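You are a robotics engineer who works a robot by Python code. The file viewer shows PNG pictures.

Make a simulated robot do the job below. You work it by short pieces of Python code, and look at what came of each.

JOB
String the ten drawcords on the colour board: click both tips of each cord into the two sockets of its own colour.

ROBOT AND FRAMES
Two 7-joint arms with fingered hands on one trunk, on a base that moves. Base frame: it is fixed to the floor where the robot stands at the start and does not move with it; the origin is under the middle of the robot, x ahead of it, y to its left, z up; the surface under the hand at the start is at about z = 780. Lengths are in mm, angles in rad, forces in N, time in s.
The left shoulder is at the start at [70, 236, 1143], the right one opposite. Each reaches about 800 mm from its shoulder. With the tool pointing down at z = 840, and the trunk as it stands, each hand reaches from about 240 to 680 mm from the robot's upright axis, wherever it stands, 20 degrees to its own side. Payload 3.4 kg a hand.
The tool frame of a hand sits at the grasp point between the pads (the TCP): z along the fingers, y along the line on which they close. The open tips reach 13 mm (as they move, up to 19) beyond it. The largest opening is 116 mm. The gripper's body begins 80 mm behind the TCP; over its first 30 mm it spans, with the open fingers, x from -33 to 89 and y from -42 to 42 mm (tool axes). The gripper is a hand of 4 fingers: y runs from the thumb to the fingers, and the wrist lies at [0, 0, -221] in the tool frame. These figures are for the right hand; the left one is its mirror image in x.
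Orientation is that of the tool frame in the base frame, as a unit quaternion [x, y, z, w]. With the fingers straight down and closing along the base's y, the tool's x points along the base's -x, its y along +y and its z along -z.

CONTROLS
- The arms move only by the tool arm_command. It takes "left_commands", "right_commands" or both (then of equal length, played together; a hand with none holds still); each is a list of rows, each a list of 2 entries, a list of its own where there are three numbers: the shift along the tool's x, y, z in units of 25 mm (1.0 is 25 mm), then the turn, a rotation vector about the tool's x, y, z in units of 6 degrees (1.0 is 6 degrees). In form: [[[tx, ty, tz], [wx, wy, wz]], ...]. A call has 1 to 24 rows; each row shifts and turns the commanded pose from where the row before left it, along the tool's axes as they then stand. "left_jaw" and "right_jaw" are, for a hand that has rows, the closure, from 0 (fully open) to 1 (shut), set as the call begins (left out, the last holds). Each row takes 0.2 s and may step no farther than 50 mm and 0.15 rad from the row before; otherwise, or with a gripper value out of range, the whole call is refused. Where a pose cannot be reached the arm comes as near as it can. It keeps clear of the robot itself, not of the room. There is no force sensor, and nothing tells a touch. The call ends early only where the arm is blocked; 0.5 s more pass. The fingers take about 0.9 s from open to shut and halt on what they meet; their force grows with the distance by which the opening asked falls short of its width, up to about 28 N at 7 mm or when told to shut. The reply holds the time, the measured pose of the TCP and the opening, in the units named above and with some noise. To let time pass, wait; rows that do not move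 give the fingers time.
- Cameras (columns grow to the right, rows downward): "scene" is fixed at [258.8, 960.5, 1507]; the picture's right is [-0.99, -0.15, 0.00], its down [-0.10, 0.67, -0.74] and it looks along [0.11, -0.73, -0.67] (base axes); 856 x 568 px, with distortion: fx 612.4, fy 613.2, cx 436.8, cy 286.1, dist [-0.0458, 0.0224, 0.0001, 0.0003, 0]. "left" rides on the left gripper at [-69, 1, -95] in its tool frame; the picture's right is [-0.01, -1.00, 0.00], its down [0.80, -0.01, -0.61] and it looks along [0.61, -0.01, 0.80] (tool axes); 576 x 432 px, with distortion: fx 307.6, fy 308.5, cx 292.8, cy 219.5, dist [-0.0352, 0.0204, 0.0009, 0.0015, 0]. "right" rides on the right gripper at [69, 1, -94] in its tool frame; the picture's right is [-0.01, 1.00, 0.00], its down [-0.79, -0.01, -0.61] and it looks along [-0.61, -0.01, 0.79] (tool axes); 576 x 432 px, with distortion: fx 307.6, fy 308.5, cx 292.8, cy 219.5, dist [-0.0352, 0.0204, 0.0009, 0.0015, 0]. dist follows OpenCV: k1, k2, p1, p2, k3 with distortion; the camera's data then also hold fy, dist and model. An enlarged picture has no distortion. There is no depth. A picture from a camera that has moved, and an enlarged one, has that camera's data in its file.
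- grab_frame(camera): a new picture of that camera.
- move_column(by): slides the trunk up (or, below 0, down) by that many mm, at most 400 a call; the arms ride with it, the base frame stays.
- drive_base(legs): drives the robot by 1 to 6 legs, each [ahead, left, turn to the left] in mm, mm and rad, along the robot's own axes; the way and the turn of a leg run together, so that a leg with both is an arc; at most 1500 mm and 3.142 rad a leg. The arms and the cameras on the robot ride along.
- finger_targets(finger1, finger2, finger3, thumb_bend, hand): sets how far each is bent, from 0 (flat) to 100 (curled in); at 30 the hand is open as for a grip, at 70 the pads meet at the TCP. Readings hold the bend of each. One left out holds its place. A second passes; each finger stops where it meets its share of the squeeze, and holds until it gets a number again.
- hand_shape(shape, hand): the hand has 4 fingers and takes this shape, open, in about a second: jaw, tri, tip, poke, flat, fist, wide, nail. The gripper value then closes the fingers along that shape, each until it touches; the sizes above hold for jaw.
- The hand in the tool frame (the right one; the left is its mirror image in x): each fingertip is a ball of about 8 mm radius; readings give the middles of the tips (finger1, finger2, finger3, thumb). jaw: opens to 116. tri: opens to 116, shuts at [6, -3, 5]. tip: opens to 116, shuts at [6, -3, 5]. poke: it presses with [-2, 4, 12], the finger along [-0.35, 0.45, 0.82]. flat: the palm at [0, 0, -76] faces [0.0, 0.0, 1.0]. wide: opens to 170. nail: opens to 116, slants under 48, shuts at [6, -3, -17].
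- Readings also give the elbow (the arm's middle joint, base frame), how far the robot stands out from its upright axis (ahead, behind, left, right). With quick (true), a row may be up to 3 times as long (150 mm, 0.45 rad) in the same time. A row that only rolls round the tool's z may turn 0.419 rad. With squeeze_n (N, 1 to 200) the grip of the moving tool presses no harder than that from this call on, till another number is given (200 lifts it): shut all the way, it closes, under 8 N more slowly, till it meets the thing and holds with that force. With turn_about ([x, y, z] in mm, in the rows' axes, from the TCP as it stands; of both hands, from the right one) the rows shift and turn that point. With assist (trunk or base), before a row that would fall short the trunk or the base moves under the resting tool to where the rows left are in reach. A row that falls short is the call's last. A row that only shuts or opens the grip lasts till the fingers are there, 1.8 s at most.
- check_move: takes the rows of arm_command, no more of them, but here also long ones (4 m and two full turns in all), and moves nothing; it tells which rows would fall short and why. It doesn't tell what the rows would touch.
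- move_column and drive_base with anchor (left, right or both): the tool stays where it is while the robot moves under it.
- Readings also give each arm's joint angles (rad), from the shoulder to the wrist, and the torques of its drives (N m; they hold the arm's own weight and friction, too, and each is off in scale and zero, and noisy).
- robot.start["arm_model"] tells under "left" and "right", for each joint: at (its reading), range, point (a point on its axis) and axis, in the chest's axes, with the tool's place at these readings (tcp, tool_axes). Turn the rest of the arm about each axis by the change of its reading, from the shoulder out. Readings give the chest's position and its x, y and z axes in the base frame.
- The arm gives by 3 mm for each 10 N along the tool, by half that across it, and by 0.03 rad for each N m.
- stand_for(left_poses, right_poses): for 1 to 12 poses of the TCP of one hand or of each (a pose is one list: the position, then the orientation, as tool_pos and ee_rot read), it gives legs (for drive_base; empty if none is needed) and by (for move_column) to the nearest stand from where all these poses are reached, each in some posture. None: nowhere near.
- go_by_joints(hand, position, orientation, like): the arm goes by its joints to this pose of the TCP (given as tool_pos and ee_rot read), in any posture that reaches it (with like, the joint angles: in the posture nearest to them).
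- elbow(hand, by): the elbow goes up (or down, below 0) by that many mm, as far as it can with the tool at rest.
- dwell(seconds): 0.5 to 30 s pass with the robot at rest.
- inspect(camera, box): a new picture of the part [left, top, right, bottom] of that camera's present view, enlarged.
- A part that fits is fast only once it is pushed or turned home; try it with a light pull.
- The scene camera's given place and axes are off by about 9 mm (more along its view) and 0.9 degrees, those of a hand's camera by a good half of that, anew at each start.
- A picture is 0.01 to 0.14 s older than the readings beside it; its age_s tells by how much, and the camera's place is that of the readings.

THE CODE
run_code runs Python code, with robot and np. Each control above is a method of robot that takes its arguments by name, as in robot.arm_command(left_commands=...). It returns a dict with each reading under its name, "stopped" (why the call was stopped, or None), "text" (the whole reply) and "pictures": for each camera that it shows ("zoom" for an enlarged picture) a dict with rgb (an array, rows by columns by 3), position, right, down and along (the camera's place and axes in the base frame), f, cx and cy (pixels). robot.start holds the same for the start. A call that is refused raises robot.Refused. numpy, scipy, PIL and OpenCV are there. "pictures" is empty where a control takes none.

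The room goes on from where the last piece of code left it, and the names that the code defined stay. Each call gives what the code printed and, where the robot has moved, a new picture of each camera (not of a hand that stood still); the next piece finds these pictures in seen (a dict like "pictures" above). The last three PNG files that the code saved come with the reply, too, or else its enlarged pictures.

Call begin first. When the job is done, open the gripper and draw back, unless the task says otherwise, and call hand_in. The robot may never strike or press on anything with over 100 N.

Request:
begin()

```text
The code runs in /workdir/runs/start0.
clock: 0.0
left_tool_pos: [519.0, 234.8, 1112.8]
left_ee_rot: [-0.001, 1.0, -0.001, 0.0]
left_gripper_width: 116.0
left_shape: jaw
left_bend: [30.0, 30.0, 30.0, 30.0]
left_fingertips: [[-19.5, 66.1, 5.9], [19.0, 65.7, 5.3], [19.0, -65.8, 5.2], [-19.1, -65.9, 5.2]]
left_joint angles: [1.81, 0.7, -1.309, 1.361, -1.468, 2.012, -0.86]
left_joint torques: [14.13, -0.4, 4.6, 0.31, 0.12, -0.2, -0.04]
left_elbow: [290.7, 390.3, 1206.5]
right_tool_pos: [554.8, -130.4, 1066.3]
right_ee_rot: [0.001, 1.0, 0.001, 0.0]
right_gripper_width: 115.9
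right_shape: jaw
right_bend: [30.0, 30.0, 30.0, 30.0]
right_fingertips: [[19.1, 66.4, 4.7], [-18.6, 66.1, 5.0], [-19.0, -66.5, 5.4], [18.9, -66.5, 5.2]]
right_joint angles: [1.634, 0.368, -1.169, 1.173, -1.689, 1.979, 2.363]
right_joint torques: [15.84, 0.01, 5.82, 0.93, -0.02, 0.02, 0.03]
right_elbow: [336.2, -310.7, 1171.4]
trunk travel left (down, up): [-650.0, 290.0]
robot x, y, heading: [-3.2, -2.0, -0.001]
stands out: [614.0, 263.0, 463.0, 385.0]
chest position: [3.9, 0.2, 1143.3]
chest axes: [[1.0, 0.0, -0.0034], [0.0, 1.0, -0.0004], [0.0034, 0.0004, 1.0]]
at 0 s; pictures: scene, right, left
```

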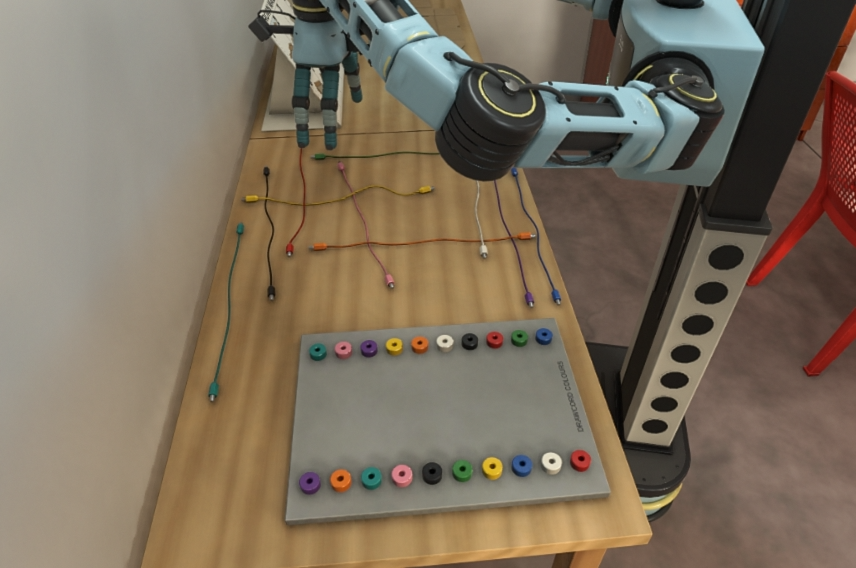

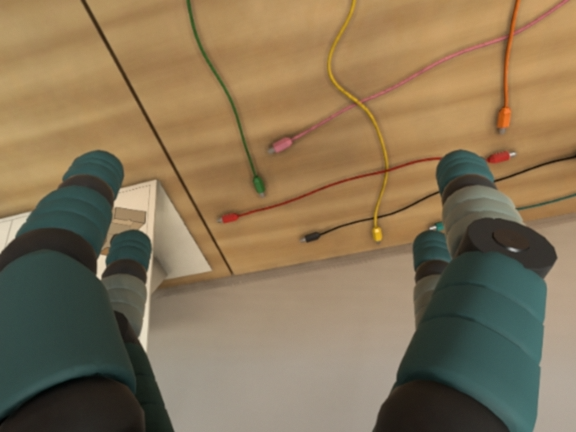

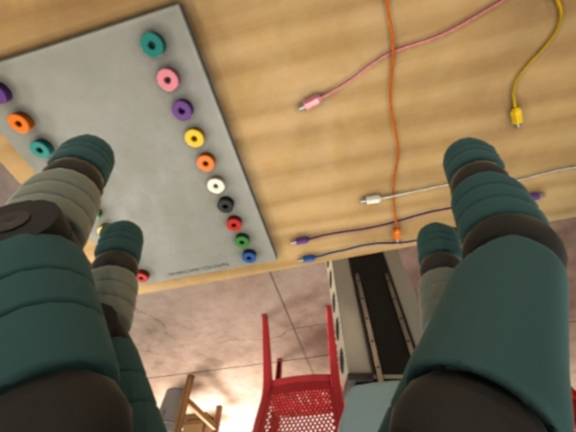

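```python
import json, os
from PIL import Image
print(robot.start.keys())
for k,v in robot.start.items():
    if k not in ('pictures','text'): print(k, v)
for c,p in robot.start['pictures'].items():
    print(c, {k:(v if k!='rgb' else v.shape) for k,v in p.items()})
r=robot.inspect(camera='scene', box=[270,300,630,540])
print(r['text'])
r2=robot.inspect(camera='scene', box=[190,130,390,320])
r3=robot.inspect(camera='scene', box=[380,130,600,320])
```

```text
dict_keys(['stopped', 'text', 'clock', 'left_tool_pos', 'left_ee_rot', 'left_gripper_width', 'left_shape', 'left_bend', 'left_fingertips', 'left_joint angles', 'left_joint torques', 'left_elbow', 'right_tool_pos', 'right_ee_rot', 'right_gripper_width', 'right_shape', 'right_bend', 'right_fingertips', 'right_joint angles', 'right_joint torques', 'right_elbow', 'trunk travel left (down, up)', 'robot x, y, heading', 'stands out', 'chest position', 'chest axes', 'pictures', 'arm_model'])
stopped None
clock 0.0
left_tool_pos [519.0, 234.8, 1112.8]
left_ee_rot [-0.001, 1.0, -0.001, 0.0]
left_gripper_width 116.0
left_shape jaw
left_bend [30.0, 30.0, 30.0, 30.0]
left_fingertips [[-19.5, 66.1, 5.9], [19.0, 65.7, 5.3], [19.0, -65.8, 5.2], [-19.1, -65.9, 5.2]]
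left_joint angles [1.81, 0.7, -1.309, 1.361, -1.468, 2.012, -0.86]
left_joint torques [14.13, -0.4, 4.6, 0.31, 0.12, -0.2, -0.04]
left_elbow [290.7, 390.3, 1206.5]
right_tool_pos [554.8, -130.4, 1066.3]
right_ee_rot [0.001, 1.0, 0.001, 0.0]
right_gripper_width 115.9
right_shape jaw
right_bend [30.0, 30.0, 30.0, 30.0]
right_fingertips [[19.1, 66.4, 4.7], [-18.6, 66.1, 5.0], [-19.0, -66.5, 5.4], [18.9, -66.5, 5.2]]
right_joint angles [1.634, 0.368, -1.169, 1.173, -1.689, 1.979, 2.363]
right_joint torques [15.84, 0.01, 5.82, 0.93, -0.02, 0.02, 0.03]
right_elbow [336.2, -310.7, 1171.4]
trunk travel left (down, up) [-650.0, 290.0]
robot x, y, heading [-3.2, -2.0, -0.001]
stands out [614.0, 263.0, 463.0, 385.0]
chest position [3.9, 0.2, 1143.3]
chest axes [[1.0, 0.0, -0.0034], [0.0, 1.0, -0.0004], [0.0034, 0.0004, 1.0]]
arm_model {'left': {'at': [1.81026, 0.69988, -1.3083, 1.36153, -1.46765, 2.01202, -0.86062], 'range': [[-1.15192, 2.96706], [-0.40143, 2.56563], [-2.56563, 2.56563], [0.03491, 2.51327], [-2.86234, 2.86234], [-2.00713, 2.00713], [-3.00197, 3.00197]], 'point': [[66.1, 168.7, 0.4], [66.1, 235.6, 0.4], [127.0, 288.4, 15.5], [284.6, 390.6, 62.3], [368.7, 355.8, 106.9], [509.8, 234.3, 195.8], [510.1, 234.3, 140.8]], 'axis': [[0.0, -1.0, -0.0004], [-0.2405, -0.0004, 0.9706], [-0.7425, -0.6441, -0.1843], [0.3945, -0.1981, -0.8973], [-0.6838, 0.589, -0.4307], [0.6511, 0.759, 0.004], [-0.0057, -0.0004, 1.0]], 'slides': [False, False, False, False, False, False, False], 'tcp': [511.1, 234.4, -25.6], 'tool_axes': [[-1.0, -0.001, -0.0057], [-0.001, 1.0, 0.0004], [0.0057, 0.0004, -1.0]]}, 'right': {'at': [1.6331, 0.36757, -1.17024, 1.17251, -1.68913, 1.97973, 2.3637], 'range': [[-1.15192, 2.96706], [-0.40143, 2.56563], [-2.56563, 2.56563], [0.03491, 2.51327], [-2.86234, 2.86234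], [-2.00713, 2.00713], [-3.00197, 3.00197]], 'point': [[66.1, -169.7, 0.2], [66.1, -236.6, 0.2], [142.5, -266.1, 5.2], [329.5, -310.2, 28.7], [413.0, -265.9, 64.9], [545.5, -131.2, 148.0], [545.9, -131.2, 93.0]], 'axis': [[0.0, -1.0, -0.0004], [0.0657, 0.0004, -0.9978], [0.9312, -0.3593, 0.0612], [-0.2003, -0.3643, 0.9095], [0.6418, 0.6525, 0.4028], [-0.7114, 0.7028, -0.005], [0.0076, 0.0006, -1.0]], 'slides': [False, False, False, False, False, False, False], 'tcp': [547.2, -131.1, -73.4], 'tool_axes': [[-1.0, 0.0015, -0.0076], [0.0015, 1.0, 0.0006], [0.0076, 0.0006, -1.0]]}}
scene {'position': array([ 258.8,  960.5, 1507. ]), 'right': array([-0.9879, -0.1548,  0.    ]), 'down': array([-0.1045,  0.6665, -0.7381]), 'along': array([ 0.1143, -0.7292, -0.6747]), 'f': 612.4, 'cx': 436.8, 'cy': 286.1, 'fy': 613.2, 'dist': array([-0.0458,  0.0224,  0.0001,  0.0003,  0.    ]), 'model': 'radial', 'age_s': 0.093, 'rgb': (568, 856, 3)}
right {'position': array([ 483.7, -129.8, 1162.1]), 'right': array([ 0.011 ,  0.9999, -0.0014]), 'down': array([ 0.7945, -0.0079,  0.6072]), 'along': array([ 0.6072, -0.0078, -0.7946]), 'f': 307.6, 'cx': 292.8, 'cy': 219.5, 'fy': 308.5, 'dist': array([-0.0352,  0.0204,  0.0009,  0.0015,  0.    ]), 'model': 'radial', 'age_s': 0.095, 'rgb': (432, 576, 3)}
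left {'position': array([ 590.3,  234.4, 1207.3]), 'right': array([ 0.01  , -0.9999,  0.0016]), 'down': array([-0.7945, -0.0069,  0.6071]), 'along': array([-0.607 , -0.0073, -0.7946]), 'f': 307.6, 'cx': 292.8, 'cy': 219.5, 'fy': 308.5, 'dist': array([-0.0352,  0.0204,  0.0009,  0.0015,  0.    ]), 'model': 'radial', 'age_s': 0.079, 'rgb': (432, 576, 3)}
2.35 times; it has an f, cx and cy of its own
at 0 s; pictures: 002_zoom.png, 003_zoom.png, 004_zoom.png
```

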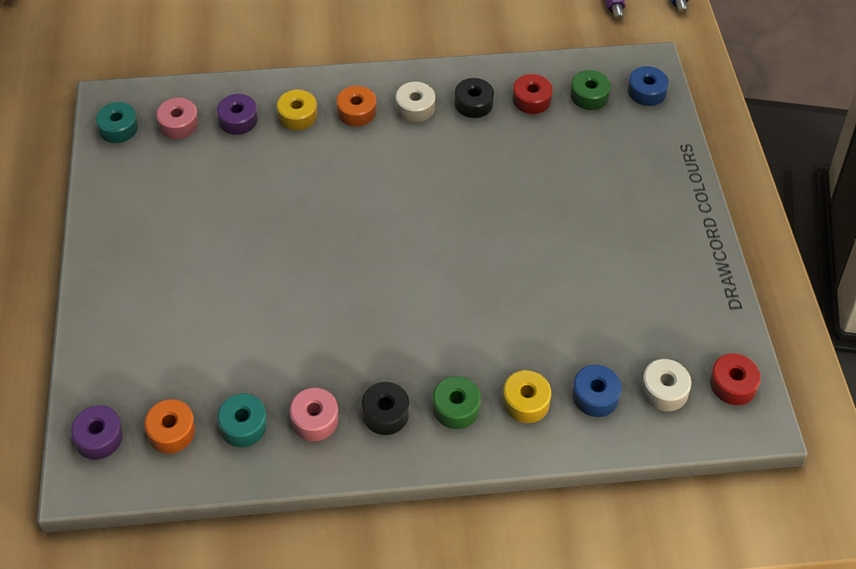

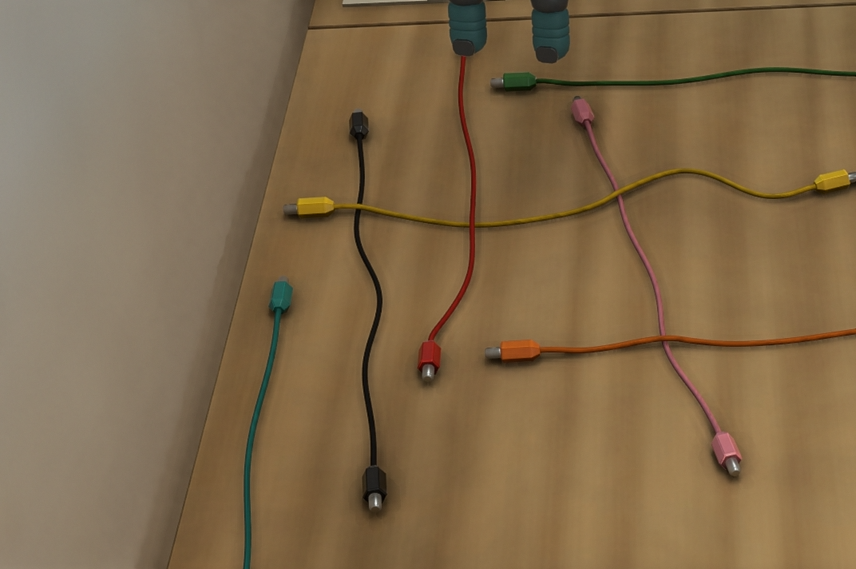

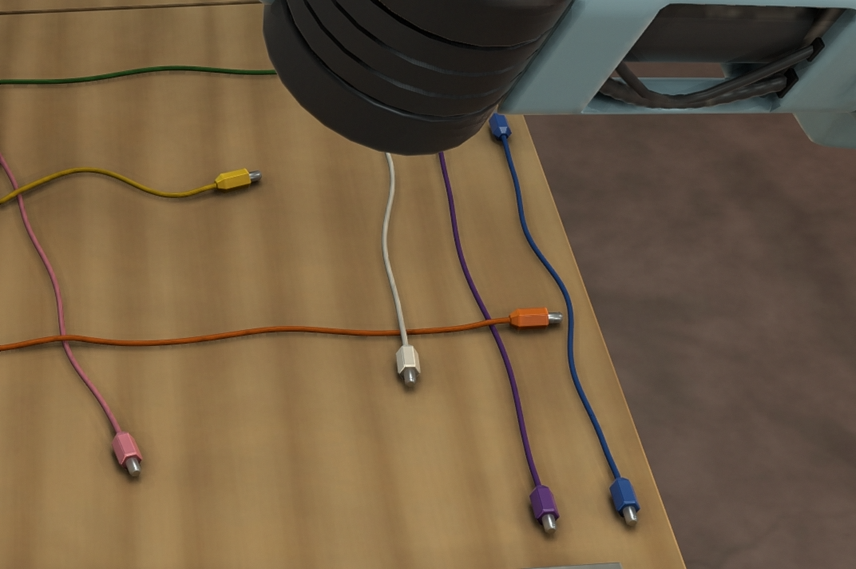

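```python
import cv2
from scipy.spatial.transform import Rotation as Rot
np.set_printoptions(precision=2, suppress=True, linewidth=160)
def camK(p):
    return np.array([[p['f'],0,p['cx']],[0,p.get('fy',p['f']),p['cy']],[0,0,1.]])
def camR(p):
    return np.stack([p['right'],p['down'],p['along']],1)
def ray(p,uv):
    uv=np.array(uv,float).reshape(-1,1,2)
    d=p.get('dist',None)
    n=cv2.undistortPoints(uv,camK(p),None if d is None else np.array(d,float)).reshape(-1,2)
    v=np.c_[n,np.ones(len(n))]@camR(p).T
    return v/np.linalg.norm(v,axis=1,keepdims=True)
def onz(p,uv,z):
    v=ray(p,uv); o=np.array(p['position'])
    t=(z-o[2])/v[:,2]
    return (o+v*t[:,None]).squeeze()
def proj(p,X):
    X=np.array(X,float).reshape(-1,3)
    c=(X-np.array(p['position']))@camR(p)
    d=p.get('dist',None)
    uv,_=cv2.projectPoints(c,np.zeros(3),np.zeros(3),camK(p),np.zeros(5) if d is None else np.array(d,float))
    return uv.reshape(-1,2).squeeze()
S=robot.start['pictures']['scene']
for n,uv in dict(teal=(318,350),blue=(544,334),purple=(310,480),red=(581,458)).items(): print(n,onz(S,uv,805))
for n,uv in dict(c1=(302,335),c2=(553,318),c3=(609,492),c4=(286,520)).items(): print(n,onz(S,uv,792))
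for n,uv in dict(teal1=(213,392),teal2=(240,229),blk1=(271,293),blk2=(266,172),red1=(290,249),yel1=(251,198),yel2=(426,189),or1=(319,247),or2=(525,236),pk1=(390,281),pk2=(341,166),gr1=(319,157),wh1=(483,250),pu1=(530,298),bl1=(556,296),bl2=(514,172)).items(): print(n,onz(S,uv,786))
for n,uv in dict(t1=(650,538),t2=(524,170),t3=(141,566),t4=(250,138)).items(): print(n,onz(S,uv,780))
r=robot.inspect(camera='scene', box=[510,275,590,325])
r=robot.inspect(camera='scene', box=[240,0,400,140])
r=robot.inspect(camera='scene', box=[420,430,540,510])
```

```text
teal [534.71 372.7  805.  ]
blue [194.53 285.57 805.  ]
purple [480.25 586.26 805.  ]
red [140.28 500.89 805.  ]
c1 [574.52 335.11 792.  ]
c2 [179.71 234.74 792.  ]
c3 [103.36 537.05 792.  ]
c4 [497.12 636.6  792.  ]
teal1 [671.61 461.07 786.  ]
teal2 [786.46  77.62 786.  ]
blk1 [661.53 243.1  786.  ]
blk2 [ 810.76 -128.38  786.  ]
red1 [668.75 122.16 786.  ]
yel1 [805.42 -27.21 786.  ]
yel2 [ 450.55 -115.33  786.  ]
or1 [616.57 108.05 786.  ]
or2 [235.81  14.49 786.  ]
pk1 [464.45 180.88 786.  ]
pk2 [ 653.31 -177.18  786.  ]
gr1 [ 713.54 -207.31  786.  ]
wh1 [311.23  69.42 786.  ]
pu1 [218.81 186.34 786.  ]
bl1 [174.82 174.43 786.  ]
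bl2 [ 270.87 -211.59  786.  ]
t1 [ 53.68 585.07 780.  ]
t2 [ 249.47 -233.21  780.  ]
t3 [652.67 714.73 780.  ]
t4 [ 909.35 -278.14  780.  ]
at 0 s; pictures: 005_zoom.png, 006_zoom.png, 007_zoom.png
```

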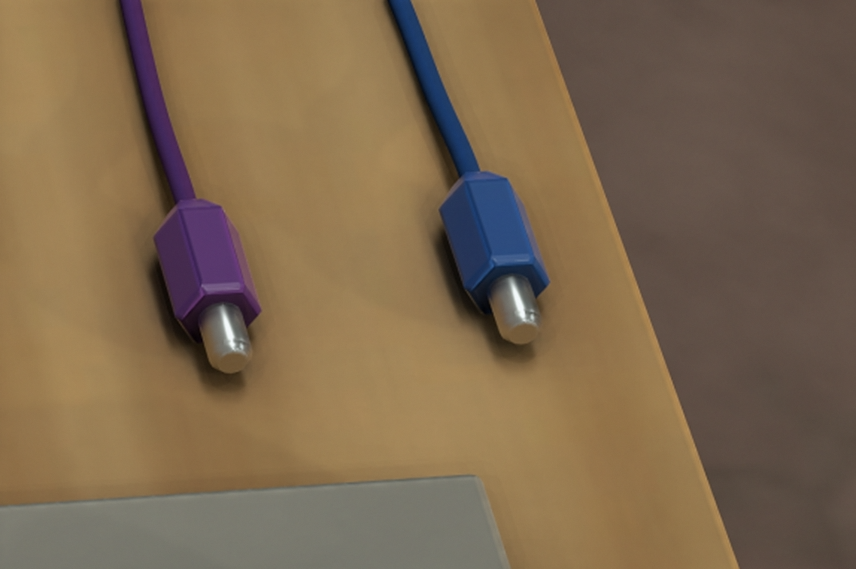

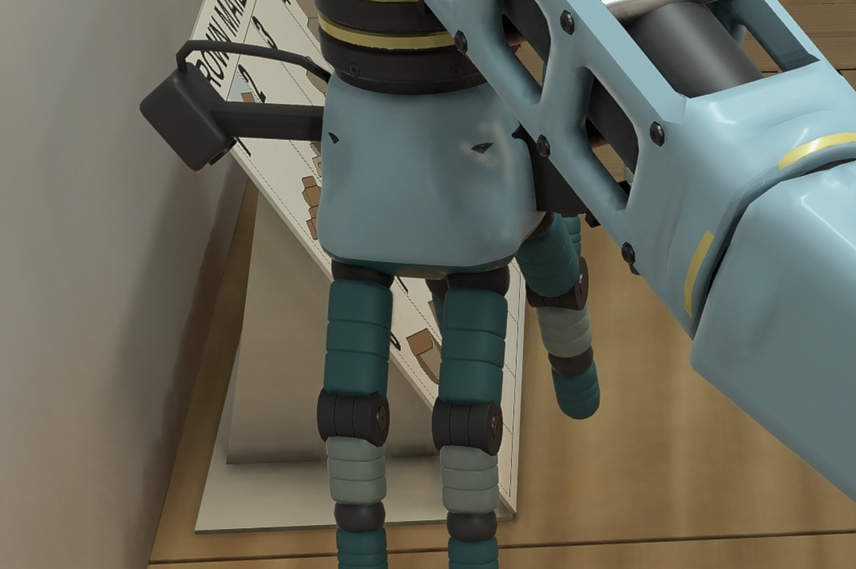

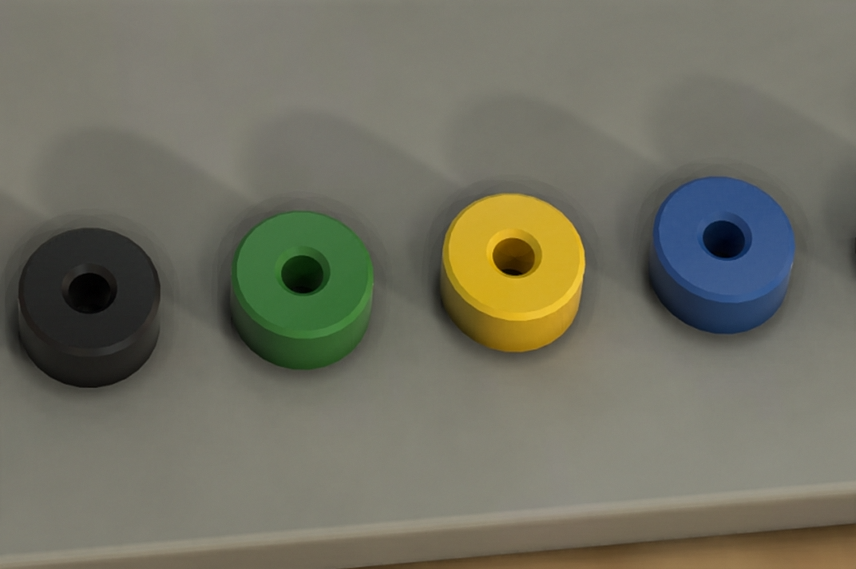

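```python
import time, datetime
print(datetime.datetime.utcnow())
Z=[[0,0,0],[0,0,0]]
def show(r,h='left'):
    print({k:r[k] for k in [h+'_tool_pos',h+'_gripper_width',h+'_bend',h+'_fingertips','clock','stopped']})
ims=[]
for shp in ['tri','tip']:
    r=robot.hand_shape(shape=shp,hand='left'); show(r)
    for j in [0.7,0.88]:
        t=time.time()
        r=robot.arm_command(left_commands=[Z],left_jaw=j); show(r); print(time.time()-t, r['pictures'].keys())
    ims.append(np.hstack([r['pictures']['left']['rgb'], cv2.resize(robot.inspect(camera='scene',box=[230,0,430,150])['pictures']['zoom']['rgb'],(576,432))]))
Image.fromarray(np.vstack(ims)).save('a.png')
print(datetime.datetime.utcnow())
```

```text
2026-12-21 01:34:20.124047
{'left_tool_pos': [519.5, 235.2, 1113.2], 'left_gripper_width': 116.0, 'left_bend': [30.0, 30.0, 30.0, 30.0], 'left_fingertips': [[-19.5, 66.1, 5.9], [19.0, 65.7, 5.3], [19.0, -65.8, 5.2], [-19.1, -65.9, 5.2]], 'clock': 0.9, 'stopped': None}
{'left_tool_pos': [517.2, 234.5, 1114.7], 'left_gripper_width': 34.8, 'left_bend': [58.0, 58.0, 58.0, 58.0], 'left_fingertips': [[-19.6, 25.1, 4.3], [18.9, 24.9, 5.5], [18.9, -24.7, 5.1], [-19.1, -26.1, 4.8]], 'clock': 3.5, 'stopped': None}
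1.5961253643035889 dict_keys([])
{'left_tool_pos': [517.2, 234.5, 1114.9], 'left_gripper_width': 12.6, 'left_bend': [67.0, 66.0, 67.0, 66.0], 'left_fingertips': [[-19.0, 13.5, 4.0], [18.5, 12.9, 3.7], [18.8, -13.4, 4.0], [-19.2, -13.7, 5.4]], 'clock': 5.0, 'stopped': None}
0.9474151134490967 dict_keys([])
Traceback (most recent call last):
  File "code3", line 13, in <module>
    ims.append(np.hstack([r['pictures']['left']['rgb'], cv2.resize(robot.inspect(camera='scene',box=[230,0,430,150])['pictures']['zoom']['rgb'],(576,432))]))
                          ~~~~~~~~~~~~~^^^^^^^^
KeyError: 'left'
at 5 s; pictures: scene, left
```

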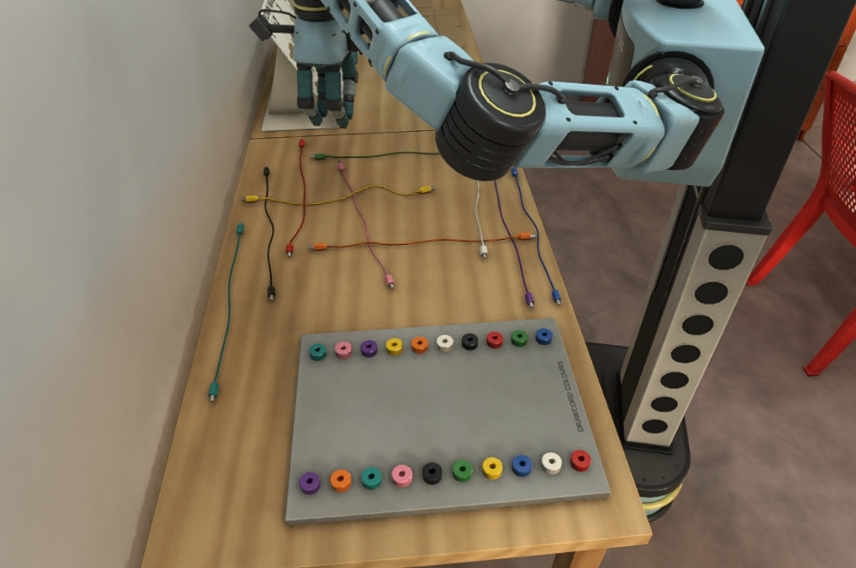

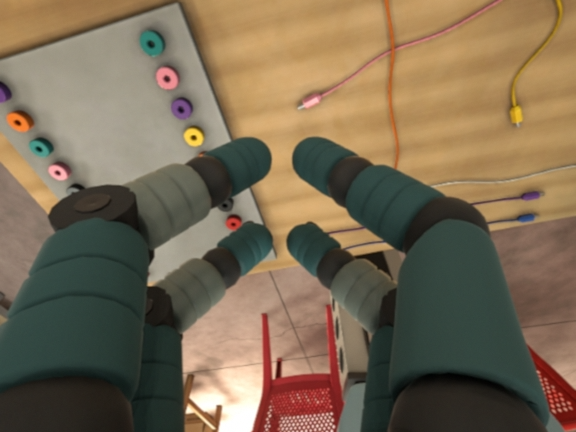

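```python
print(r['text'])
def grab(c): 
    return robot.grab_frame(camera=c)['pictures'][c]
def zoom(c,box):
    return robot.inspect(camera=c,box=[int(round(b)) for b in box])['pictures']['zoom']
ims=[]
for shp in ['tri','tip','nail']:
    r=robot.hand_shape(shape=shp,hand='left'); print(r['left_shape']); show(r)
    for j in [0.7,0.88,1.0]:
        r=robot.arm_command(left_commands=[Z],left_jaw=j); show(r)
        if j==0.88:
            ims.append(np.hstack([grab('left')['rgb'], cv2.resize(zoom('scene',[230,0,430,150])['rgb'],(576,432))]))
Image.fromarray(np.vstack(ims)).save('a.png')
```

```text
clock: 5.0
left_tool_pos: [517.2, 234.5, 1114.9]
left_ee_rot: [-0.001, 1.0, -0.001, 0.0]
left_gripper_width: 12.6
left_shape: tri
left_bend: [67.0, 66.0, 67.0, 66.0]
left_fingertips: [[-19.0, 13.5, 4.0], [18.5, 12.9, 3.7], [18.8, -13.4, 4.0], [-19.2, -13.7, 5.4]]
left_joint angles: [1.812, 0.7, -1.307, 1.365, -1.464, 2.014, -0.857]
left_joint torques: [13.9, -0.26, 4.7, 0.35, 0.11, -0.17, 0.01]
left_elbow: [288.0, 391.1, 1205.7]
right_tool_pos: [555.0, -130.7, 1066.5]
right_ee_rot: [0.001, 1.0, 0.001, 0.0]
right_gripper_width: 115.9
right_shape: jaw
right_bend: [30.0, 30.0, 30.0, 30.0]
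right_fingertips: [[19.1, 66.4, 4.7], [-18.6, 66.1, 5.0], [-19.0, -66.5, 5.4], [18.9, -66.5, 5.2]]
right_joint angles: [1.634, 0.367, -1.171, 1.169, -1.689, 1.981, 2.361]
right_joint torques: [15.75, 0.0, 5.73, 0.99, -0.02, 0.02, 0.05]
right_elbow: [336.2, -310.7, 1171.4]
left joints allow a turn about the tool's z of: [2.094, -3.84]
trunk travel left (down, up): [-650.0, 290.0]
robot x, y, heading: [-3.2, -2.0, -0.001]
stands out: [613.0, 263.0, 463.0, 385.0]
chest position: [3.9, 0.2, 1143.3]
chest axes: [[1.0, 0.0, -0.0034], [0.0, 1.0, -0.0004], [0.0034, 0.0004, 1.0]]
tri
{'left_tool_pos': [517.2, 234.6, 1114.8], 'left_gripper_width': 114.3, 'left_bend': [31.0, 31.0, 31.0, 30.0], 'left_fingertips': [[-19.8, 65.1, 4.6], [19.0, 65.1, 5.7], [19.1, -64.6, 5.1], [-19.0, -64.5, 5.0]], 'clock': 5.8, 'stopped': None}
{'left_tool_pos': [517.2, 234.6, 1114.9], 'left_gripper_width': 33.3, 'left_bend': [58.0, 58.0, 58.0, 58.0], 'left_fingertips': [[-18.4, 24.6, 4.9], [18.6, 24.7, 4.7], [18.6, -25.7, 5.1], [-18.9, -25.9, 5.4]], 'clock': 7.8, 'stopped': None}
{'left_tool_pos': [517.2, 234.5, 1114.9], 'left_gripper_width': 10.4, 'left_bend': [71.0, 71.0, 70.0, 67.0], 'left_fingertips': [[-19.6, 6.5, 1.7], [18.9, 8.1, 2.4], [19.2, -8.8, 2.2], [-19.0, -9.6, 2.8]], 'clock': 8.9, 'stopped': None}
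{'left_tool_pos': [517.2, 234.6, 1114.9], 'left_gripper_width': 0.2, 'left_bend': [71.0, 72.0, 72.0, 71.0], 'left_fingertips': [[-19.0, 5.5, 3.8], [18.9, 5.3, 4.1], [18.2, -4.2, 4.2], [-18.7, -4.1, 3.8]], 'clock': 9.9, 'stopped': None}
tip
{'left_tool_pos': [517.2, 234.6, 1114.9], 'left_gripper_width': 116.0, 'left_bend': [33.0, 33.0, 33.0, 30.0], 'left_fingertips': [[-18.7, 60.8, 7.3], [19.0, 61.0, 6.1], [18.8, -61.1, 5.5], [-18.6, -63.3, 6.3]], 'clock': 10.8, 'stopped': None}
{'left_tool_pos': [517.2, 234.6, 1114.9], 'left_gripper_width': 32.5, 'left_bend': [58.0, 59.0, 59.0, 59.0], 'left_fingertips': [[-19.2, 25.1, 4.7], [19.3, 23.9, 5.2], [18.8, -23.7, 5.1], [-19.2, -25.5, 5.4]], 'clock': 12.8, 'stopped': None}
{'left_tool_pos': [517.2, 234.6, 1114.9], 'left_gripper_width': 13.5, 'left_bend': [66.0, 66.0, 66.0, 65.0], 'left_fingertips': [[-19.5, 14.1, 4.7], [19.1, 15.0, 4.0], [18.7, -14.2, 3.4], [-18.7, -14.8, 5.6]], 'clock': 14.2, 'stopped': None}
{'left_tool_pos': [517.2, 234.6, 1114.9], 'left_gripper_width': 0.0, 'left_bend': [71.0, 72.0, 72.0, 70.0], 'left_fingertips': [[-18.5, 6.1, 4.5], [18.8, 5.2, 4.4], [19.2, -4.4, 3.8], [-18.7, -3.1, 4.0]], 'clock': 15.3, 'stopped': None}
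nail
{'left_tool_pos': [517.2, 234.5, 1114.9], 'left_gripper_width': 115.4, 'left_bend': [34.0, 33.0, 33.0, 30.0], 'left_fingertips': [[-19.2, 61.0, 7.2], [19.1, 61.1, 6.6], [19.4, -60.6, 5.8], [-19.0, -64.2, 5.5]], 'clock': 16.2, 'stopped': None}
{'left_tool_pos': [517.2, 234.6, 1114.9], 'left_gripper_width': 31.7, 'left_bend': [63.0, 62.0, 62.0, 48.0], 'left_fingertips': [[-19.1, 24.3, -17.3], [18.7, 23.2, -16.9], [18.8, -25.4, -16.7], [-19.2, -23.6, -16.7]], 'clock': 18.2, 'stopped': None}
{'left_tool_pos': [517.2, 234.6, 1114.9], 'left_gripper_width': 14.0, 'left_bend': [71.0, 71.0, 72.0, 48.0], 'left_fingertips': [[-18.8, 14.3, -17.6], [19.0, 13.9, -17.9], [19.0, -14.0, -18.2], [-18.9, -16.2, -18.6]], 'clock': 19.4, 'stopped': None}
{'left_tool_pos': [517.2, 234.6, 1114.9], 'left_gripper_width': 0.1, 'left_bend': [77.0, 77.0, 77.0, 57.0], 'left_fingertips': [[-19.7, 6.0, -18.6], [18.7, 4.9, -18.4], [19.1, -5.1, -18.7], [-18.8, -3.6, -18.8]], 'clock': 20.6, 'stopped': None}
at 21 s; pictures: scene, left, a.png
```

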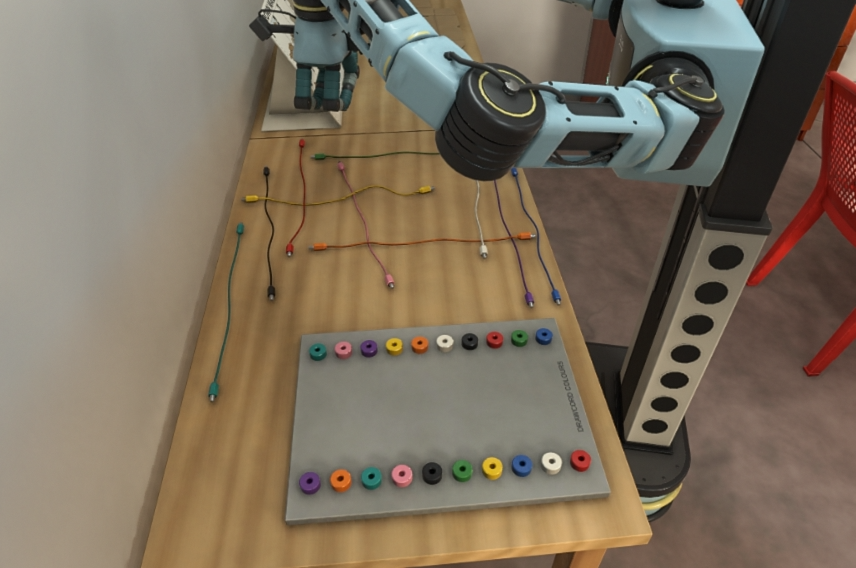

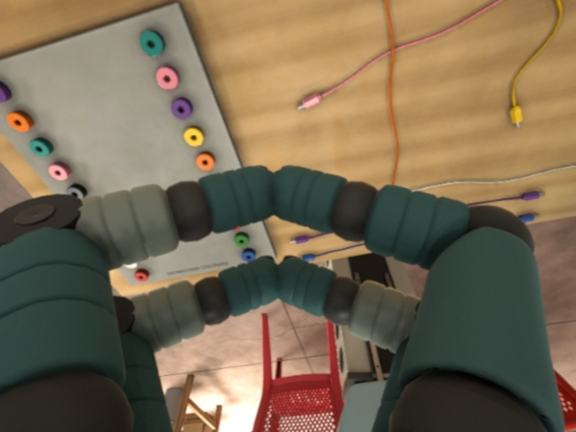

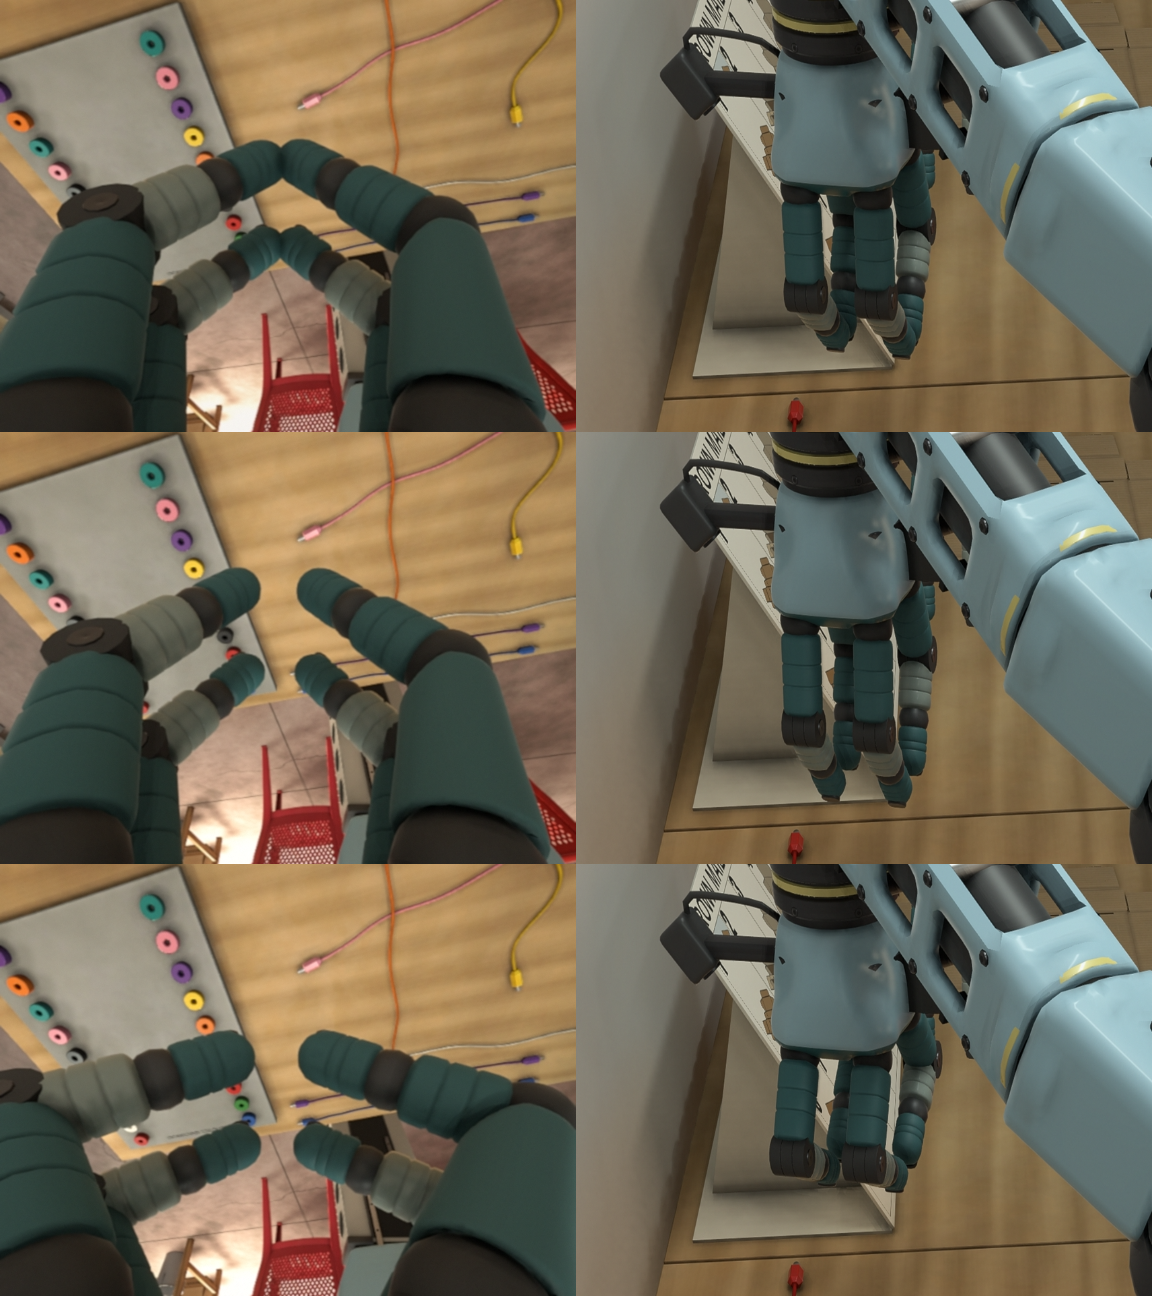

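```python
r=robot.hand_shape(shape='jaw',hand='left'); show(r)
ims=[]
for b in [15,0,85,100]:
    r=robot.finger_targets(finger1=b,thumb_bend=b,finger2=62,finger3=62,hand='left'); show(r)
    ims.append(np.hstack([grab('left')['rgb'], cv2.resize(zoom('scene',[230,0,430,150])['rgb'],(576,432))]))
Image.fromarray(np.vstack(ims)).resize((864,1296)).save('a.png')
```

```text
{'left_tool_pos': [517.2, 234.6, 1114.8], 'left_gripper_width': 112.7, 'left_bend': [35.0, 34.0, 35.0, 31.0], 'left_fingertips': [[-19.0, 59.0, 5.7], [18.9, 58.9, 6.1], [18.5, -58.7, 5.9], [-18.9, -64.5, 5.5]], 'clock': 21.4, 'stopped': None}
{'left_tool_pos': [517.2, 234.6, 1114.9], 'left_gripper_width': 143.8, 'left_bend': [15.0, 58.0, 58.0, 20.0], 'left_fingertips': [[-19.2, 80.0, -1.1], [18.6, 25.1, 7.5], [19.1, -24.8, 6.4], [-19.2, -78.2, -1.8]], 'clock': 22.9, 'stopped': None}
{'left_tool_pos': [517.2, 234.6, 1114.8], 'left_gripper_width': 169.3, 'left_bend': [0.0, 61.0, 62.0, 0.0], 'left_fingertips': [[-18.3, 92.3, -11.1], [18.3, 20.2, 4.9], [18.5, -20.4, 4.7], [-18.7, -91.7, -11.4]], 'clock': 23.9, 'stopped': None}
{'left_tool_pos': [517.2, 234.6, 1114.9], 'left_gripper_width': 30.0, 'left_bend': [45.0, 61.0, 62.0, 70.0], 'left_fingertips': [[-19.2, 43.2, 11.3], [18.3, 20.2, 4.9], [18.5, -20.4, 4.7], [-19.3, -2.5, 2.3]], 'clock': 25.2, 'stopped': None}
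{'left_tool_pos': [517.2, 234.6, 1114.8], 'left_gripper_width': 13.7, 'left_bend': [57.0, 61.0, 62.0, 97.0], 'left_fingertips': [[-18.5, 25.0, 10.6], [18.3, 20.2, 4.9], [18.5, -20.4, 4.7], [-20.1, 19.0, -17.0]], 'clock': 26.3, 'stopped': None}
at 26 s; pictures: scene, left, a.png
```

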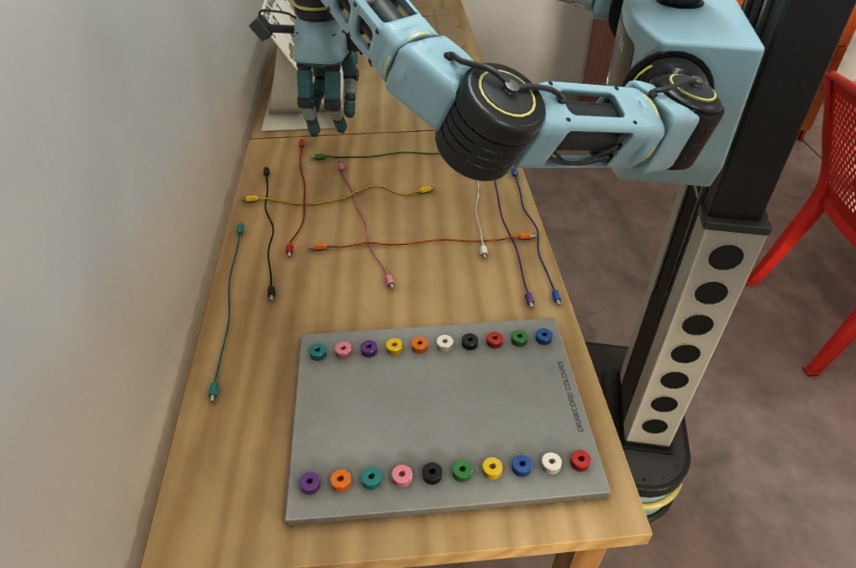

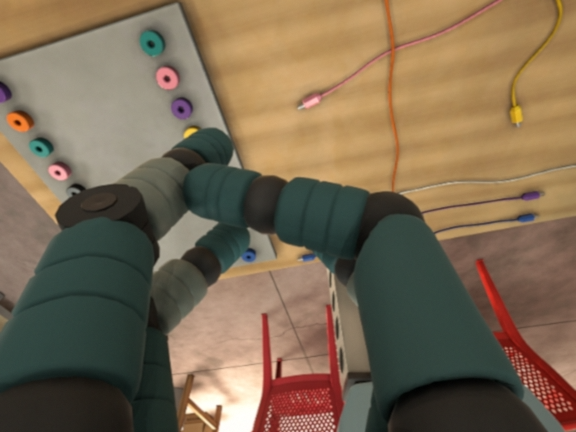

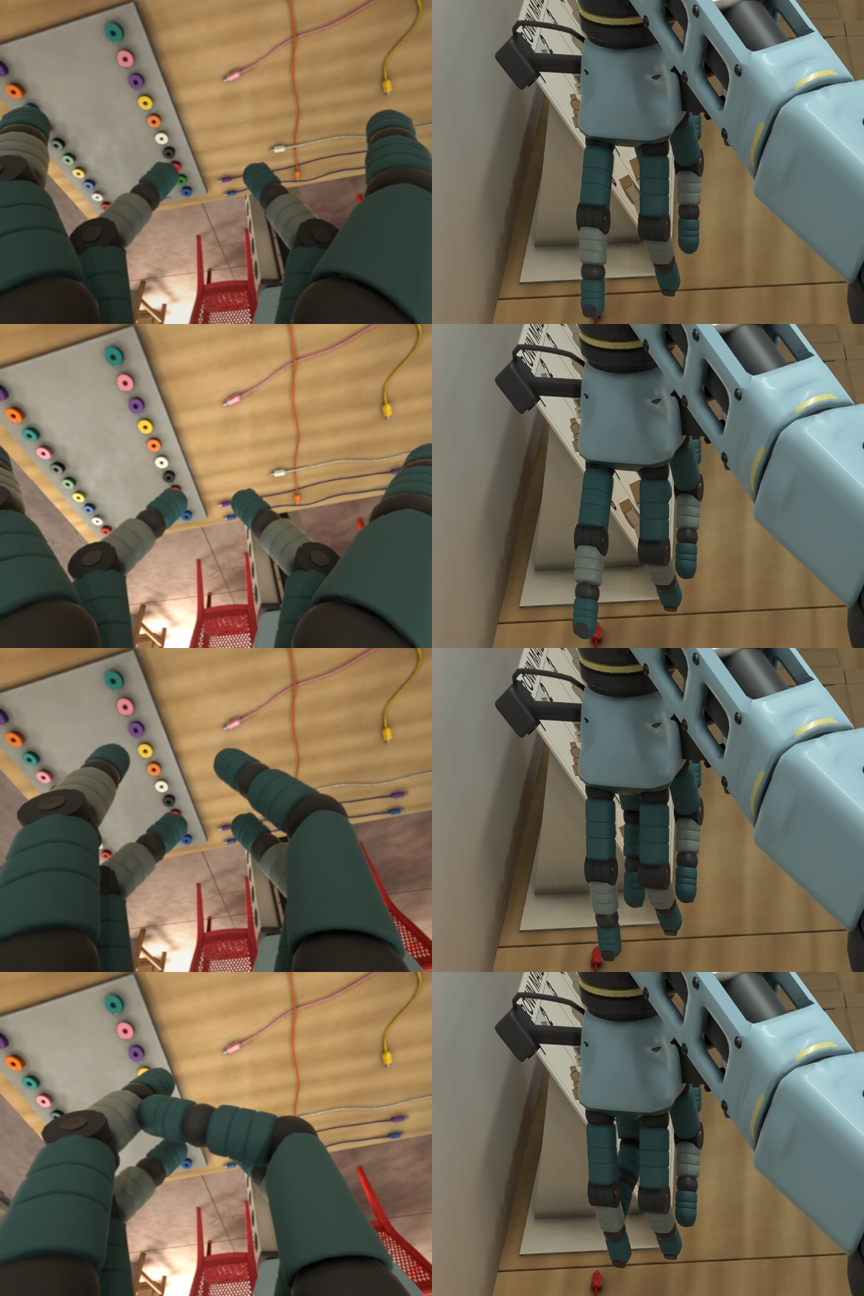

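```python
from scipy.optimize import least_squares, minimize
from scipy.spatial.transform import Slerp
ST={}
def upd(r):
    for k,v in r.items():
        if k not in('pictures',): ST[k]=v
    if r.get('stopped'): print('STOPPED:',r['stopped'])
    return r
def pose(h):
    return np.array(ST[h+'_tool_pos'],float), Rot.from_quat(ST[h+'_ee_rot']).as_matrix()
def rv(v): return Rot.from_rotvec(v).as_matrix()
def rlog(R): return Rot.from_matrix(R).as_rotvec()
def rows_from(p0,R0,poses):
    rows=[]
    for p,R in poses:
        rows.append([list(map(float,R0.T@(p-p0)/25.)), list(map(float,rlog(R0.T@R)/np.radians(6)))])
        p0,R0=p,R
    return rows
def interp(p0,R0,p1,R1,step=30,astep=0.12,piv=np.zeros(3)):
    a=p0+R0@piv; b=p1+R1@piv; w=rlog(R0.T@R1)
    n=max(1,int(np.ceil(max(np.linalg.norm(b-a)/step,np.linalg.norm(w)/astep))))
    out=[]
    for i in range(1,n+1):
        R=R0@rv(w*i/n); out.append((a+(b-a)*i/n-R@piv,R))
    return out
def send(h,rows,**kw):
    for i in range(0,len(rows),24):
        r=upd(robot.arm_command(**{h+'_commands':rows[i:i+24]},**kw))
        if r['stopped']: print(r['text'][:400]); return r
    return r
def move(h,p1,R1=None,step=30,astep=0.12,piv=np.zeros(3),verbose=True,**kw):
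    p0,R0=pose(h); p1=np.array(p1,float)
    if R1 is None: R1=R0
    r=send(h,rows_from(p0,R0,interp(p0,R0,p1,R1,step,astep,piv)),**kw)
    p,R=pose(h)
    if verbose: print(h,'at',p,'err',p-p1,'deg',np.degrees(rlog(R@R1.T)),'q',np.array(ST[h+'_joint angles']))
    return r
def fingers(h,f1=None,f2=None,f3=None,th=None):
    kw={k:v for k,v in dict(finger1=f1,finger2=f2,finger3=f3,thumb_bend=th).items() if v is not None}
    r=upd(robot.finger_targets(hand=h,**kw)); return r
def tips(h): return np.array(ST[h+'_fingertips'])
AM=robot.start['arm_model']
AMn={h:{k:np.array(v,float) for k,v in AM[h].items()} for h in AM}
def rod(a,t):
    K=np.array([[0,-a[2],a[1]],[a[2],0,-a[0]],[-a[1],a[0],0]])
    return np.eye(3)+np.sin(t)*K+(1-np.cos(t))*K@K
for h in AMn: AMn[h]['axis']/=np.linalg.norm(AMn[h]['axis'],axis=1,keepdims=True)
def fk(h,q):
    m=AMn[h]; R=np.eye(3); t=np.zeros(3); P=[];A=[]
    for i in range(7):
        P.append(R@m['point'][i]+t); A.append(R@m['axis'][i])
        Ri=rod(m['axis'][i],q[i]-m['at'][i]); ti=m['point'][i]-Ri@m['point'][i]
        t=R@ti+t; R=R@Ri
    return R@m['tcp']+t, R@m['tool_axes'].T, np.array(P), np.array(A)
def chest():
    return np.array(ST['chest position']), np.array(ST['chest axes']).T
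upd(robot.hand_shape(shape='jaw',hand='left'))
cp,cR=chest()
for h in ['left','right']:
    p,R,P,A=fk(h,ST[h+'_joint angles']); print(cp+cR@p, pose(h)[0], np.degrees(rlog(cR@R@pose(h)[1].T))); print(P@cR.T+cp)
    print(np.linalg.norm(P[1]-P[3]),np.linalg.norm(P[3]-P[5]))
ang=np.radians(14.3); U=np.array([np.cos(ang),np.sin(ang),0]); V=np.array([-np.sin(ang),np.cos(ang),0]); EZ=np.array([0,0,1.])
def uv(X): X=np.array(X); return np.stack([X@U,X@V,X[...,2]],-1)
def W(u,v,z): return u*U+v*V+z*EZ
print('chair',uv(onz(S,[(750,285),(810,372)],0)))
print('col', [onz(S,(704,228),z) for z in (700,800,900)], [onz(S,(627,440),z) for z in (150,200,250,300)])
print('base', [onz(S,(688,470),z) for z in (100,150,200)])
print('leg', [uv(onz(S,(603,552),z)) for z in (720,750)], [uv(onz(S,(590,566),z)) for z in (650,700)])
g=robot.grab_frame(camera='scene'); print(g.keys(), g['text'])
```

```text
[ 513.75  233.66 1116.96] [ 517.2  234.5 1114.9] [ 0.07 -0.11 -0.12]
[[  70.    168.9  1143.41]
 [  70.    235.8  1143.38]
 [ 130.92  288.61 1158.36]
 [ 288.57  390.86 1204.89]
 [ 372.57  355.79 1249.48]
 [ 513.28  233.84 1338.36]
 [ 513.38  233.77 1283.36]]
274.95246585291625 304.9048811488268
[ 551.07 -131.54 1068.16] [ 555.  -130.7 1066.5] [-0.15 -0.15  0.03]
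[[  70.   -169.5  1143.34]
 [  70.   -236.4  1143.37]
 [ 146.43 -265.85 1148.19]
 [ 333.52 -309.83 1171.22]
 [ 417.28 -265.74 1207.07]
 [ 550.48 -131.35 1289.57]
 [ 550.6  -131.42 1234.57]]
274.9704902364742 304.8433854119928
chair [[-818.66 -671.87    0.  ]
 [-818.31 -256.87   -0.  ]]
col [array([-155.56, -189.49,  700.  ]), array([-104.21,  -46.99,  800.  ]), array([-52.87,  95.51, 900.  ])] [array([-89.3 ,   0.51, 150.  ]), array([-76.47,  35.88, 200.  ]), array([-63.65,  71.26, 250.  ]), array([-50.82, 106.63, 300.  ])]
base [array([-252.87,   34.2 ,  100.  ]), array([-234.69,   67.11,  150.  ]), array([-216.51,  100.03,  200.  ])]
leg [array([240.02, 539.76, 720.  ]), array([249.48, 552.23, 750.  ])] [array([241.72, 528.16, 650.  ]), array([256.09, 547.92, 700.  ])]
dict_keys(['stopped', 'text', 'taken', 'pictures']) taken
at 27 s; pictures: scene, left
```

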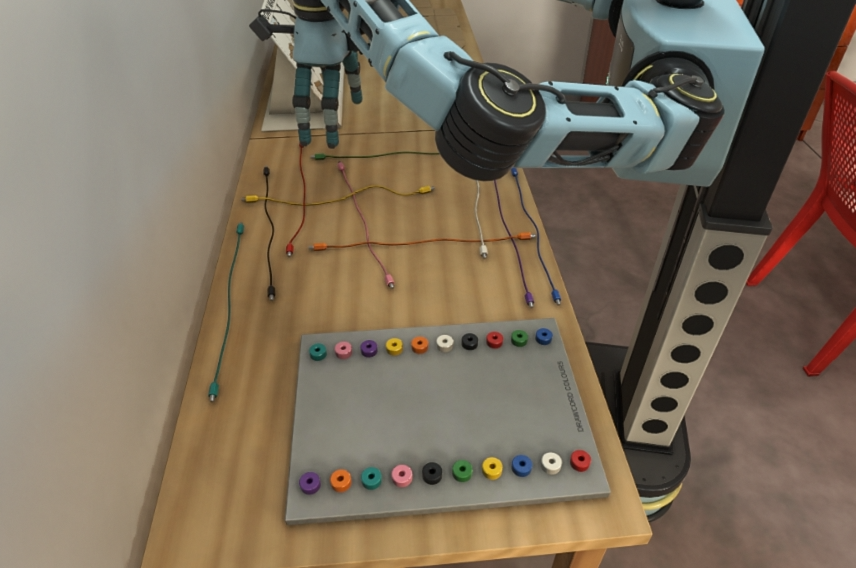

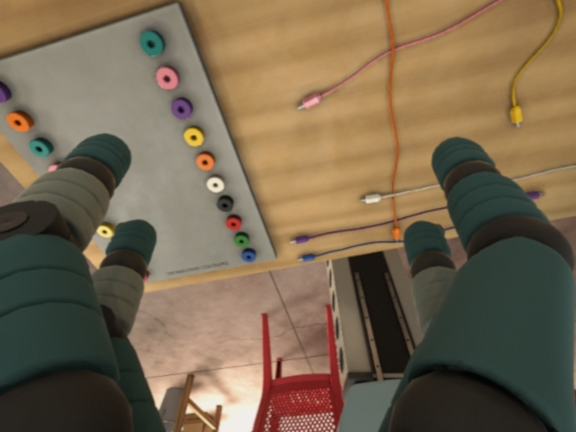

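```python
SG={'left':-1,'right':1}
def ori(h,yaw,phi):
    "yaw: deg from table U toward V of the camera side; phi: deg, fingers lean toward that side"
    a=np.cos(np.radians(yaw))*U+np.sin(np.radians(yaw))*V; f=np.radians(phi)
    z=np.sin(f)*a-np.cos(f)*EZ; c=np.cos(f)*a+np.sin(f)*EZ; x=SG[h]*c
    return np.stack([x,np.cross(z,x),z],1)
def PIN(h): return np.array([-SG[h]*19.,0,4.5])
def ik1(h,p,R,q0,iters=60,cent=0.15):
    m=AMn[h]; lo,hi=m['range'][:,0]+0.02,m['range'][:,1]-0.02; q=np.clip(np.array(q0,float),lo,hi)
    mid=(lo+hi)/2; half=(hi-lo)/2
    for it in range(iters):
        pp,RR,P,A=fk(h,q)
        E=R@RR.T; w=np.array([E[2,1]-E[1,2],E[0,2]-E[2,0],E[1,0]-E[0,1]])/2; s=np.linalg.norm(w); an=np.arctan2(s,(np.trace(E)-1)/2)
        w=w/max(s,1e-9)*an
        e=np.r_[(p-pp)/250,w]
        J=np.r_[np.cross(A,pp-P).T/250,A.T]
        n=np.linalg.norm(e)
        if n>0.5: e=e*0.5/n
        Ji=J.T@np.linalg.inv(J@J.T+0.002*np.eye(6))
        x=(q-mid)/half
        dq=Ji@e
        if it<iters-6: dq=dq-(np.eye(7)-Ji@J)@(cent*x**5*3)
        q=np.clip(q+dq,lo,hi)
    pp,RR,P,A=fk(h,q)
    err=np.linalg.norm(p-pp)+250*np.linalg.norm(rlog(R@RR.T))
    marg=np.min(np.minimum(q-m['range'][:,0],m['range'][:,1]-q))
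    return q,err,marg,P
rng=np.random.default_rng(0)
def tochest(p,R,stance=None):
    if stance is None: cp,cR=chest()
    else:
        cp=W(stance[0]+7,stance[1],stance[2]); cR=np.stack([U,V,EZ],1)
    return cR.T@(p-cp), cR.T@R, cp, cR
def iks(h,p,R,stance=None,n=6):
    pc,Rc,cp,cR=tochest(p,R,stance); m=AMn[h]; out=[]
    for i in range(n):
        q0=np.array([1.0,0.6,0,1.3,0,0.8,0])+rng.normal(size=7)*[.5,.3,1,.3,1.5,.8,2]
        q,err,marg,P=ik1(h,pc,Rc,q0,40)
        if err<1.5: out.append((marg,q,P@cR.T+cp))
    out.sort(key=lambda t:-t[0]); return out
def tcp(h,pinch,R): return np.array(pinch)-R@PIN(h)
t=time.time()
for stance in [(60,0,1143),(60,0,1280)]:
  for nm,yaw,phi,v in [('A out',-90,-30,229),('B out',90,-30,450),('pick+v',90,60,50),('pick-v',-90,60,-50),('pick+u',0,60,50),('pick-u',180,60,50)]:
    res=[]
    for u in (260,430,610):
        R=ori('left',yaw,phi); o=iks('left',tcp('left',W(u,v,818 if phi<0 else 788),R),R,stance,5)
        res.append('%.2f'%o[0][0]+str(o[0][1].round(1)) if o else '-')
    print(stance,nm,res)
print(time.time()-t)
```

```text
(60, 0, 1143) A out ['-', '0.32[ 1.6  0.6 -2.   2.   1.3 -1.7  1.5]', '0.42[ 1.5  0.3 -2.   1.2 -1.8  1.6 -2.2]']
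(60, 0, 1143) B out ['0.51[ 1.7  0.3  2.1  1.9 -1.8 -1.5  1.1]', '0.44[ 1.7  0.2  2.1  1.4  1.4  1.6 -1.6]', '-']
(60, 0, 1143) pick+v ['-', '-', '-']
(60, 0, 1143) pick-v ['0.17[ 0.1  0.9 -1.2  2.3 -2.3  0.6 -2.1]', '0.52[ 0.6  0.7 -1.2  1.9 -1.6  0.6 -2.5]', '0.55[ 0.7  0.2 -0.7  1.   1.6 -1.1  0.2]']
(60, 0, 1143) pick+u ['0.25[-0.6  0.5 -1.3  2.3  1.7  1.4 -0.2]', '0.31[-0.4  0.3 -0.9  2.2  2.2  1.1 -0.6]', '0.35[ 0.  -0.  -0.6  1.8 -0.6 -0.9  2.3]']
(60, 0, 1143) pick-u ['0.39[ 1.4  0.3 -2.1  1.7 -0.8  1.4  2.6]', '0.06[ 1.3 -0.  -1.9  0.7 -0.8  1.9  2.2]', '-']
(60, 0, 1280) A out ['0.34[ 1.1  0.5 -2.2  2.1 -2.3  1.6 -1.2]', '0.49[ 1.2  0.5 -2.   1.7 -2.1  1.5 -1.7]', '0.48[ 1.   0.1 -1.5  0.6  0.8 -1.5  0.7]']
(60, 0, 1280) B out ['0.38[-0.8  0.8  0.5  1.5 -1.7  1.5 -0.6]', '0.87[ 0.6  1.2 -1.2  1.  -1.   1.1 -0.6]', '-']
(60, 0, 1280) pick+v ['-', '-', '-']
(60, 0, 1280) pick-v ['0.68[-0.1  0.6 -1.   1.8  1.3 -0.5  0.3]', '0.77[ 0.2  0.4 -0.9  1.4  1.5 -0.8  0.1]', '-']
(60, 0, 1280) pick+u ['0.65[-0.5  0.4 -1.2  1.8  1.7  1.2  0.2]', '0.62[-0.3  0.2 -0.8  1.7  1.9  0.9 -0.1]', '0.40[ 0.1 -0.  -0.6  1.3  2.2  0.6 -0.4]']
(60, 0, 1280) pick-u ['0.37[ 0.8  0.2 -1.7  1.2  1.8 -1.6 -0.7]', '-', '-']
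5.1548011302948
at 27 s; pictures: none, as the robot has not moved
```

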